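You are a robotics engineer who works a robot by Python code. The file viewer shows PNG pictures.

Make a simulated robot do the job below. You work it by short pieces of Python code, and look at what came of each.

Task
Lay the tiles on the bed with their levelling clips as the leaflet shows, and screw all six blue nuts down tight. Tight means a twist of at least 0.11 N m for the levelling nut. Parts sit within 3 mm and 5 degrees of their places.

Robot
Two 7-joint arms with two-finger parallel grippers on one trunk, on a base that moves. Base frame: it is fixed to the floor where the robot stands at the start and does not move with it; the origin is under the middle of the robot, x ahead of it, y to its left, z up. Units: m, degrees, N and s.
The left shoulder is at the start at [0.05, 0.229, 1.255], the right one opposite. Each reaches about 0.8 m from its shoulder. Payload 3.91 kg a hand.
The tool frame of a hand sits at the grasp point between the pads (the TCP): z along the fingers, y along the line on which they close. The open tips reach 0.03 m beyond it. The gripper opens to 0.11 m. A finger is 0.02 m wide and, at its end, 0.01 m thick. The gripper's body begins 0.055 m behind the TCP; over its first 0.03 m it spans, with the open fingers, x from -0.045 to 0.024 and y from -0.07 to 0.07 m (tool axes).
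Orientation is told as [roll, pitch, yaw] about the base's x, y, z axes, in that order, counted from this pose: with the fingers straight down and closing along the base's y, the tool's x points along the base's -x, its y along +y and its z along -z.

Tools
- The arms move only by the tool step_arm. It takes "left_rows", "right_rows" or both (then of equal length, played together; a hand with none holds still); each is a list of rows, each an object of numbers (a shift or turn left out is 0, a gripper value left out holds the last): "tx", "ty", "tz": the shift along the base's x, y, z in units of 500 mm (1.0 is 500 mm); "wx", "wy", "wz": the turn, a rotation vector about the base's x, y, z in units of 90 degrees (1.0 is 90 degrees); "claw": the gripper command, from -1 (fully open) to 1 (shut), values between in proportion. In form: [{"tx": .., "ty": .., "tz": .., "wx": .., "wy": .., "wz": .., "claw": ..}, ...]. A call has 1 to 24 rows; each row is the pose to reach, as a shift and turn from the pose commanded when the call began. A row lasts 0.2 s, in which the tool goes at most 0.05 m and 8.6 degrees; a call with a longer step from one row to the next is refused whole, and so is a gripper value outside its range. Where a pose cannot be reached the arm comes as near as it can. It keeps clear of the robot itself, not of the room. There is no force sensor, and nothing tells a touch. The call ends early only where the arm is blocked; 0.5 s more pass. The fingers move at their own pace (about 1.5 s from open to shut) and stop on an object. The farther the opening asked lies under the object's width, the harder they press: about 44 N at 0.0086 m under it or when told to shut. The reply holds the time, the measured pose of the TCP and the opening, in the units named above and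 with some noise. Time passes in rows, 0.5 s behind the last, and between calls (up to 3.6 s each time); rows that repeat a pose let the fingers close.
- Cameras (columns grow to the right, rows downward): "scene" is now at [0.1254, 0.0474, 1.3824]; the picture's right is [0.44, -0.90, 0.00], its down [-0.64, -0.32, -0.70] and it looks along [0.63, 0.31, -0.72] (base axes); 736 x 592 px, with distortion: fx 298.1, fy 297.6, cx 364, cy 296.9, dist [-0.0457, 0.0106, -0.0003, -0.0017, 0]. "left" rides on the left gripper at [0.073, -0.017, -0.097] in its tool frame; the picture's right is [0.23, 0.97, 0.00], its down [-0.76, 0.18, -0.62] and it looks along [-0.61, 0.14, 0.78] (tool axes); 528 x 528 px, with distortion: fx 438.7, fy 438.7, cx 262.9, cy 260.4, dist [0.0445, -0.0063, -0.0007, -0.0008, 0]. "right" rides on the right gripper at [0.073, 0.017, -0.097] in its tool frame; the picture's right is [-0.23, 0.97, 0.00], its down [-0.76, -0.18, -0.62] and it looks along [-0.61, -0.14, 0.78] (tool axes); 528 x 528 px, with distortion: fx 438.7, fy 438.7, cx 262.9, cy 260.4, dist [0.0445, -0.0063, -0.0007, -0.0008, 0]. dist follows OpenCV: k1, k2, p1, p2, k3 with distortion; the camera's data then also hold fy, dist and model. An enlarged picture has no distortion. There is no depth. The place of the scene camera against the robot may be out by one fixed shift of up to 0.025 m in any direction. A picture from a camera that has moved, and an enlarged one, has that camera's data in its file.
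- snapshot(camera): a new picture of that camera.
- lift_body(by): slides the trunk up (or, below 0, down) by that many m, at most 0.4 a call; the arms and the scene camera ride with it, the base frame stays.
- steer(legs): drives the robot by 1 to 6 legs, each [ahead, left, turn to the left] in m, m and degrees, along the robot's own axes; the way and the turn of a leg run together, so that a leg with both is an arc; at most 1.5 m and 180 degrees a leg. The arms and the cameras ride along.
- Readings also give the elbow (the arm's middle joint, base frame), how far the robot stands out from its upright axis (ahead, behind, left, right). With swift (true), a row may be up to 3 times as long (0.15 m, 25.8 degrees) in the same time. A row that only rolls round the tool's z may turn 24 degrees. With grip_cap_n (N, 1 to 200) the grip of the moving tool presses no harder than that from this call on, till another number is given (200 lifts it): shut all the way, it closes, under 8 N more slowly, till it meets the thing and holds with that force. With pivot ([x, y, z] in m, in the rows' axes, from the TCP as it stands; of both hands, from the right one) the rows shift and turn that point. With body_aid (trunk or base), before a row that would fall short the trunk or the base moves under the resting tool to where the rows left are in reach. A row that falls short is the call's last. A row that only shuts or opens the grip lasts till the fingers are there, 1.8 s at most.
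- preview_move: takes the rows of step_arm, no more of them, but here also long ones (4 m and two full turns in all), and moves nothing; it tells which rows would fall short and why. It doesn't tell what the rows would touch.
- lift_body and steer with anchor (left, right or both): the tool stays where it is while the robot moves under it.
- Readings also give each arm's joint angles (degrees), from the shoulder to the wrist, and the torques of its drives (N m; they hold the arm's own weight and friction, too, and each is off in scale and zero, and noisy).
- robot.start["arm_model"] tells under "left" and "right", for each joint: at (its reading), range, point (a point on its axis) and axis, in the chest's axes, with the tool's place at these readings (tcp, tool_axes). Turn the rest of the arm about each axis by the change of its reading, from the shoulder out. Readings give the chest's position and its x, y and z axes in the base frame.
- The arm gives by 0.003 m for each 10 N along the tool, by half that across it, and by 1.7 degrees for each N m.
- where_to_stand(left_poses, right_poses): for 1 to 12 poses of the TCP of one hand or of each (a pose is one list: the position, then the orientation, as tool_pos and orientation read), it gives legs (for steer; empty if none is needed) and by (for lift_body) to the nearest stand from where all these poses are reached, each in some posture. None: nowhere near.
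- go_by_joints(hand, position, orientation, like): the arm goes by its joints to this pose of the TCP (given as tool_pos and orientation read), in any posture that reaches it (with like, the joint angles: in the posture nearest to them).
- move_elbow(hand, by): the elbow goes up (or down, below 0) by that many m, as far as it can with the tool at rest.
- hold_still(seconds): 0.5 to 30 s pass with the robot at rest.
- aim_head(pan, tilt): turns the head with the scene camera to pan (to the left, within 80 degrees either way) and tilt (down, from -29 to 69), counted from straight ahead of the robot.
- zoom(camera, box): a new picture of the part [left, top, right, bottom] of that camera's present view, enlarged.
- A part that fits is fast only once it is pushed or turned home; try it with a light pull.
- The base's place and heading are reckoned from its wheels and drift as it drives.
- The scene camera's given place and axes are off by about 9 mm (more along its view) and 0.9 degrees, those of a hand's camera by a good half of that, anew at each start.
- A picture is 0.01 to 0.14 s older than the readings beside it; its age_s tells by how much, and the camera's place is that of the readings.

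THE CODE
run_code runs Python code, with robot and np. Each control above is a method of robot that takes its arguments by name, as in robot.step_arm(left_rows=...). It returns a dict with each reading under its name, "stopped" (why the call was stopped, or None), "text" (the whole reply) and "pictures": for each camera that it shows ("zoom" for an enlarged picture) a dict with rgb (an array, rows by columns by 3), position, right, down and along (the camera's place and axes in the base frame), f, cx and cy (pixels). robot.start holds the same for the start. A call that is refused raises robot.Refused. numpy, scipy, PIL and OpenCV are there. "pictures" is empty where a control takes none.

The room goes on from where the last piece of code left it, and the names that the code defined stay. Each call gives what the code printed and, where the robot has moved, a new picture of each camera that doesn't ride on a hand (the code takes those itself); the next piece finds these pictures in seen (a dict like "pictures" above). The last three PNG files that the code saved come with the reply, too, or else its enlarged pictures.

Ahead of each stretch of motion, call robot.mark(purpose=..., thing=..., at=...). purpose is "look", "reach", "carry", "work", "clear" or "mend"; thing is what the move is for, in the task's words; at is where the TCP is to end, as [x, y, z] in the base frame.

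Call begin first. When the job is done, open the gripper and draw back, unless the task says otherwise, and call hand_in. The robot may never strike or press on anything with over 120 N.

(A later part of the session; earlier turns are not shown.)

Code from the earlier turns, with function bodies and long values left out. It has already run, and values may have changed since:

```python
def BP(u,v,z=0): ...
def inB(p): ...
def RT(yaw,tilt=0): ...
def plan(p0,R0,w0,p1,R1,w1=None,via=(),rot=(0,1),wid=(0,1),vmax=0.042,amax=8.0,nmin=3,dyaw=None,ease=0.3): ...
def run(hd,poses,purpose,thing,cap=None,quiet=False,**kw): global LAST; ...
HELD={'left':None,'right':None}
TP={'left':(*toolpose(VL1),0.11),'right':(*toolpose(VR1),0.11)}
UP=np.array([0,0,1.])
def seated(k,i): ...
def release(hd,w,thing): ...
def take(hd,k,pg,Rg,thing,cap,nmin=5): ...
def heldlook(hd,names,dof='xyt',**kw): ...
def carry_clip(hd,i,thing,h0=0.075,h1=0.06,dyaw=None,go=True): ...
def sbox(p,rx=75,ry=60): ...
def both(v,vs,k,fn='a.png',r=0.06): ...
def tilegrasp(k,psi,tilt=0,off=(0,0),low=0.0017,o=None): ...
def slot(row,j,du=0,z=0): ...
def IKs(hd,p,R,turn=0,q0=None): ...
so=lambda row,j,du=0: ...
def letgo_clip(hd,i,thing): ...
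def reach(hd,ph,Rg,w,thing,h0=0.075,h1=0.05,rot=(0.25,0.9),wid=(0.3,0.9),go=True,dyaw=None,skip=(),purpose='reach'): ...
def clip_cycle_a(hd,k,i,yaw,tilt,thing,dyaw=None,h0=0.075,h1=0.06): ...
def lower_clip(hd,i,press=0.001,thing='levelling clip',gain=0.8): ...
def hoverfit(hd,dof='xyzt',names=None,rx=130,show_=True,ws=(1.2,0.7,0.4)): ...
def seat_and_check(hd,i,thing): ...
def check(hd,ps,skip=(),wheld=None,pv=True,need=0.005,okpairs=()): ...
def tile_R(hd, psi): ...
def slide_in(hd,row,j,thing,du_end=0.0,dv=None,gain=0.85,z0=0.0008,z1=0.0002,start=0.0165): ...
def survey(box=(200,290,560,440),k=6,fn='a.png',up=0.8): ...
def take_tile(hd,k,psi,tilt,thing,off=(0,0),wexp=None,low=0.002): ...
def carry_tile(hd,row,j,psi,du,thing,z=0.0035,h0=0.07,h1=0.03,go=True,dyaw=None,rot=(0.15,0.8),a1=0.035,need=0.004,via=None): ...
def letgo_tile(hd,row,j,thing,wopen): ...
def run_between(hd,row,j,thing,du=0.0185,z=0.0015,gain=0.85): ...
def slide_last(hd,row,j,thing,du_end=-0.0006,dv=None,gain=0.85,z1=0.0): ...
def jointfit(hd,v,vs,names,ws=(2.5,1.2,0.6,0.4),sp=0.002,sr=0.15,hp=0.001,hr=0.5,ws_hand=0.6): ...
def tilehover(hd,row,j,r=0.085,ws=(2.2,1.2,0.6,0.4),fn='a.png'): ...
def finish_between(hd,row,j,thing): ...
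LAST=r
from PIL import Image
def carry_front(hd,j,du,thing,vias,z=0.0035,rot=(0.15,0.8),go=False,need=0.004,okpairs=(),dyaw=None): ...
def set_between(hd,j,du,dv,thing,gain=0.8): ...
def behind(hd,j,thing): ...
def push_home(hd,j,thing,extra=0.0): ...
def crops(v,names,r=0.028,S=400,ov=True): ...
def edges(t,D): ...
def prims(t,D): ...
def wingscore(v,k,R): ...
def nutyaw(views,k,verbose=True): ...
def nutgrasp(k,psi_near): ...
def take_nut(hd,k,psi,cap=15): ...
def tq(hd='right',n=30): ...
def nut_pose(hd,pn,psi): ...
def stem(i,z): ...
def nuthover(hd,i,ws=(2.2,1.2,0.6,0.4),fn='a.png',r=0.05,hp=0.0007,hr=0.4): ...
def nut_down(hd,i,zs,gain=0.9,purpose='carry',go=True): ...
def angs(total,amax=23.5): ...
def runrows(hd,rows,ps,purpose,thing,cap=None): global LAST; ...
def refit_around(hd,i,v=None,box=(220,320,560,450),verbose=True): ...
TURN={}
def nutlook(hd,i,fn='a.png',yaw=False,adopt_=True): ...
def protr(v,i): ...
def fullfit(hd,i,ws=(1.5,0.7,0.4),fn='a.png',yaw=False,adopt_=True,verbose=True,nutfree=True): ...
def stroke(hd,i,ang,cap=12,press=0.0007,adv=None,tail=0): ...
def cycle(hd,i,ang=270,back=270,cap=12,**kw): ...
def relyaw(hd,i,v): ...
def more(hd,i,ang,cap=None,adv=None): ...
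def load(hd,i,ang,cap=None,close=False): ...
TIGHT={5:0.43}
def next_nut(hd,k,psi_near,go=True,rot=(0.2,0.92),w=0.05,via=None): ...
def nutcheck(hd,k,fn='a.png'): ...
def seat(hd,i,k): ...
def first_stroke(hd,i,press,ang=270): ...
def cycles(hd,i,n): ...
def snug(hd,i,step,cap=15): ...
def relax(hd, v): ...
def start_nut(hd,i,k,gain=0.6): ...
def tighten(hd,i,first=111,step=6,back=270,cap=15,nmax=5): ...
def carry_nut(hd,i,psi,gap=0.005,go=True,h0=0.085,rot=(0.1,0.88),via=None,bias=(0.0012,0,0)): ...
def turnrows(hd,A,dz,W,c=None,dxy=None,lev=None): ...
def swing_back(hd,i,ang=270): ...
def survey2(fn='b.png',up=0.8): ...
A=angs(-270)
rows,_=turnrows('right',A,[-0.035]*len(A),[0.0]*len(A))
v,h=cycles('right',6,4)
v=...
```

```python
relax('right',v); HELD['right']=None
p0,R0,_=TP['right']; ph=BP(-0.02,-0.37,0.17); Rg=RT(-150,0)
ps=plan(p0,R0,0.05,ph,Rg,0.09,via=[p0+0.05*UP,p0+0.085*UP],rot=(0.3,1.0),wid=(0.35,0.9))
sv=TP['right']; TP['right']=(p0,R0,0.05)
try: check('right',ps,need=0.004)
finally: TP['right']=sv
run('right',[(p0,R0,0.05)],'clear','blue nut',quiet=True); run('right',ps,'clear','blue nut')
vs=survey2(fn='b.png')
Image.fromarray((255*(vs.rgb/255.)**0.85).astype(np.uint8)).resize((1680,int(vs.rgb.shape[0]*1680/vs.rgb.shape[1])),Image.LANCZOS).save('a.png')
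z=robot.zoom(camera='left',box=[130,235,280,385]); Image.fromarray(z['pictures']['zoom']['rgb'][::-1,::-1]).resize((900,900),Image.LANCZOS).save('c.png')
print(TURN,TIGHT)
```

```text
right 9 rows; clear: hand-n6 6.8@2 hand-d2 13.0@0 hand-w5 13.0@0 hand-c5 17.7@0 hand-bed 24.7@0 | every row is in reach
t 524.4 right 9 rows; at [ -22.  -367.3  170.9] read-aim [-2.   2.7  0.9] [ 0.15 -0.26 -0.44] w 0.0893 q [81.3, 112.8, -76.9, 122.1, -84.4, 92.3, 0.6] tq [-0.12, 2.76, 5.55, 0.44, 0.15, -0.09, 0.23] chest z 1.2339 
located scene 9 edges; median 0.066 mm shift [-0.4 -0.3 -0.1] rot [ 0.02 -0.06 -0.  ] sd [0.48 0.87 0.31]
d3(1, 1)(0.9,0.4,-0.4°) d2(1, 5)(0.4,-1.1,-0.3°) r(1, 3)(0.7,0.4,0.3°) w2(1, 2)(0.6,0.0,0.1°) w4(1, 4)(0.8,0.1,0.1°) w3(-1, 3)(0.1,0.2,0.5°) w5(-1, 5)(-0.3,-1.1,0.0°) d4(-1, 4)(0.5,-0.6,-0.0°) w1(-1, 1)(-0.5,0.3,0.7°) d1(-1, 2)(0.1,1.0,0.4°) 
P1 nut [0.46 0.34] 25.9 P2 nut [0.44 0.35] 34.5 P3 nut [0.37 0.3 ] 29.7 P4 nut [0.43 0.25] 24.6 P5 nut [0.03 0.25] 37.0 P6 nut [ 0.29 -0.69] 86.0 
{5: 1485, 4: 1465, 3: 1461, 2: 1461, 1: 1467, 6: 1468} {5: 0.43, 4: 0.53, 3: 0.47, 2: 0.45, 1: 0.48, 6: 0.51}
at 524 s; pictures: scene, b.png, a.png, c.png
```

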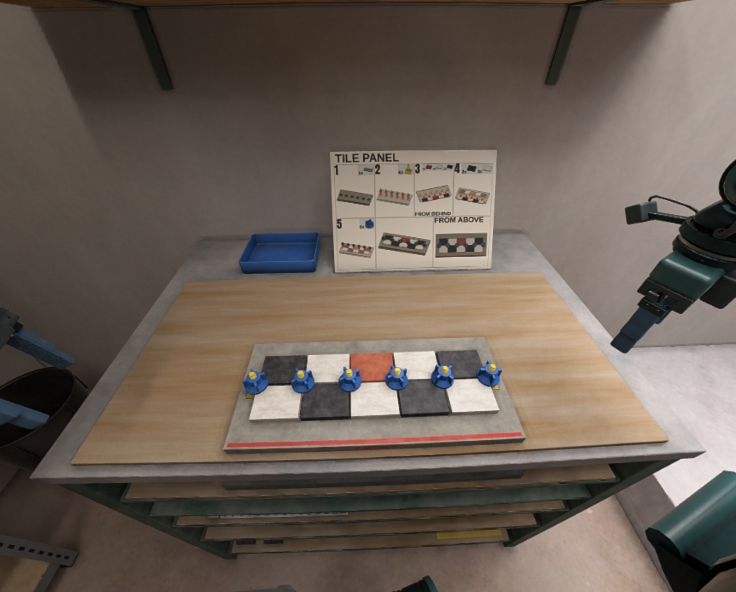

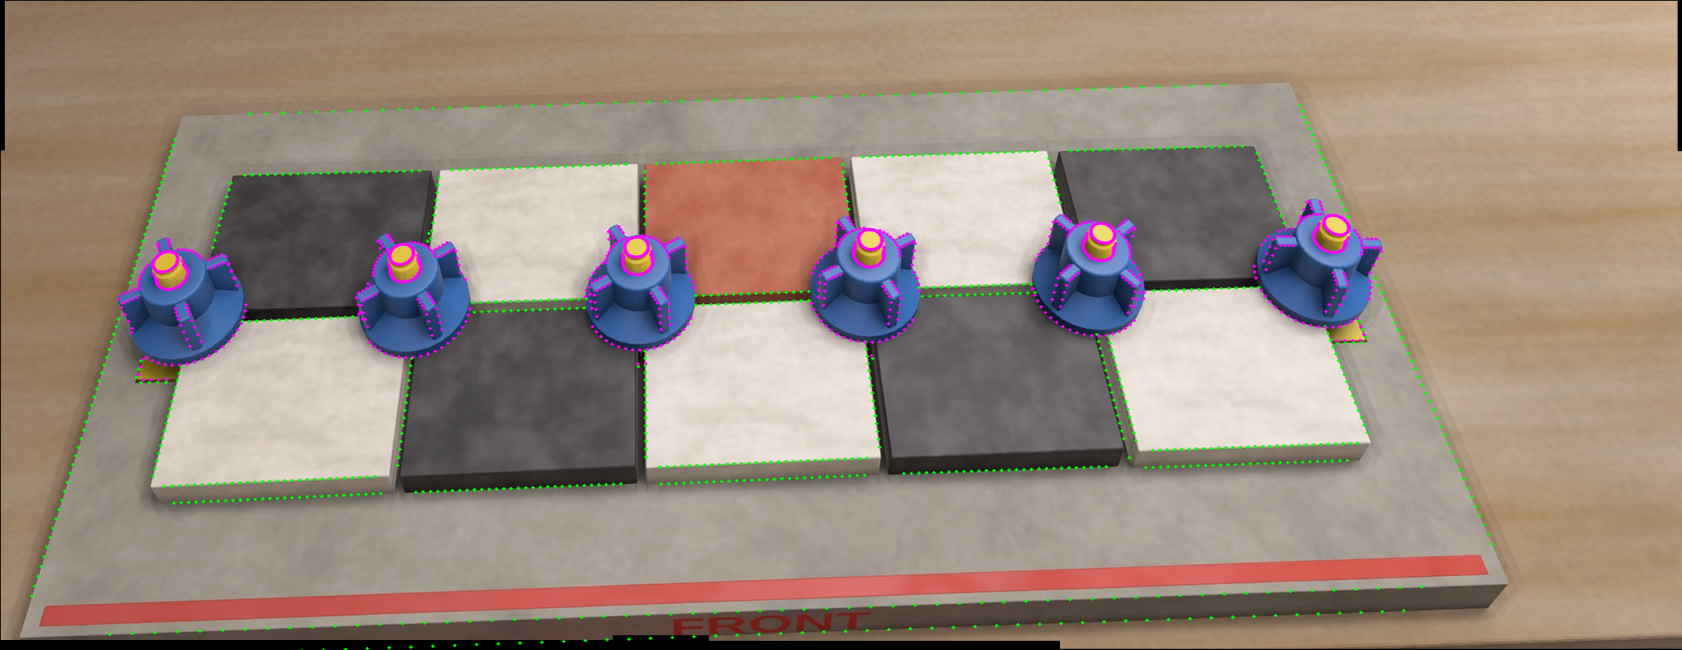

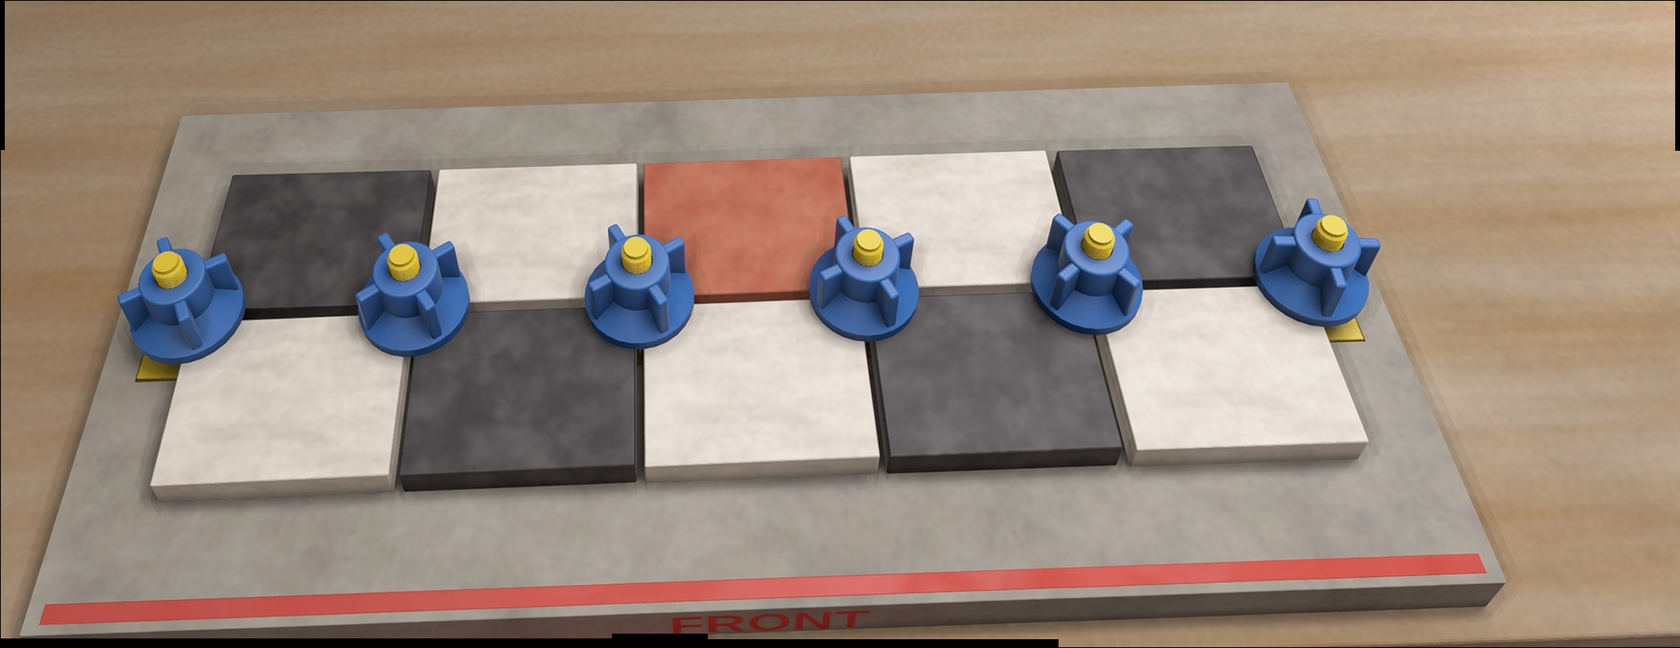

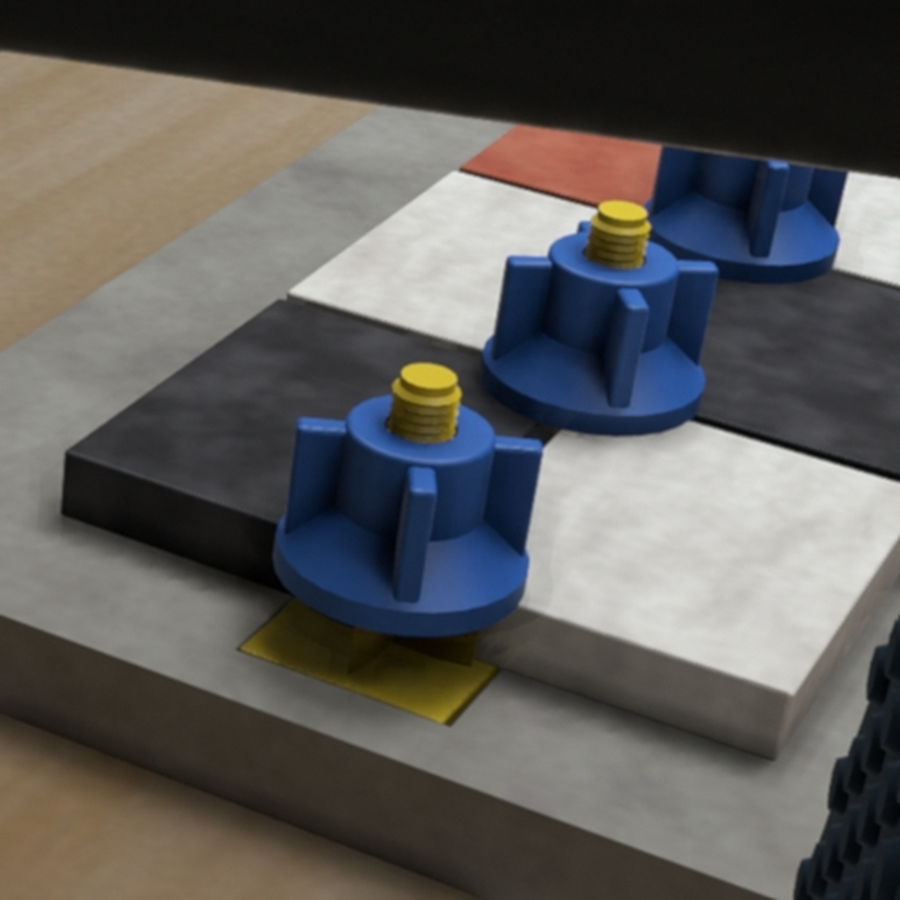

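Request:
hand_in()

```text
Handed in.
```

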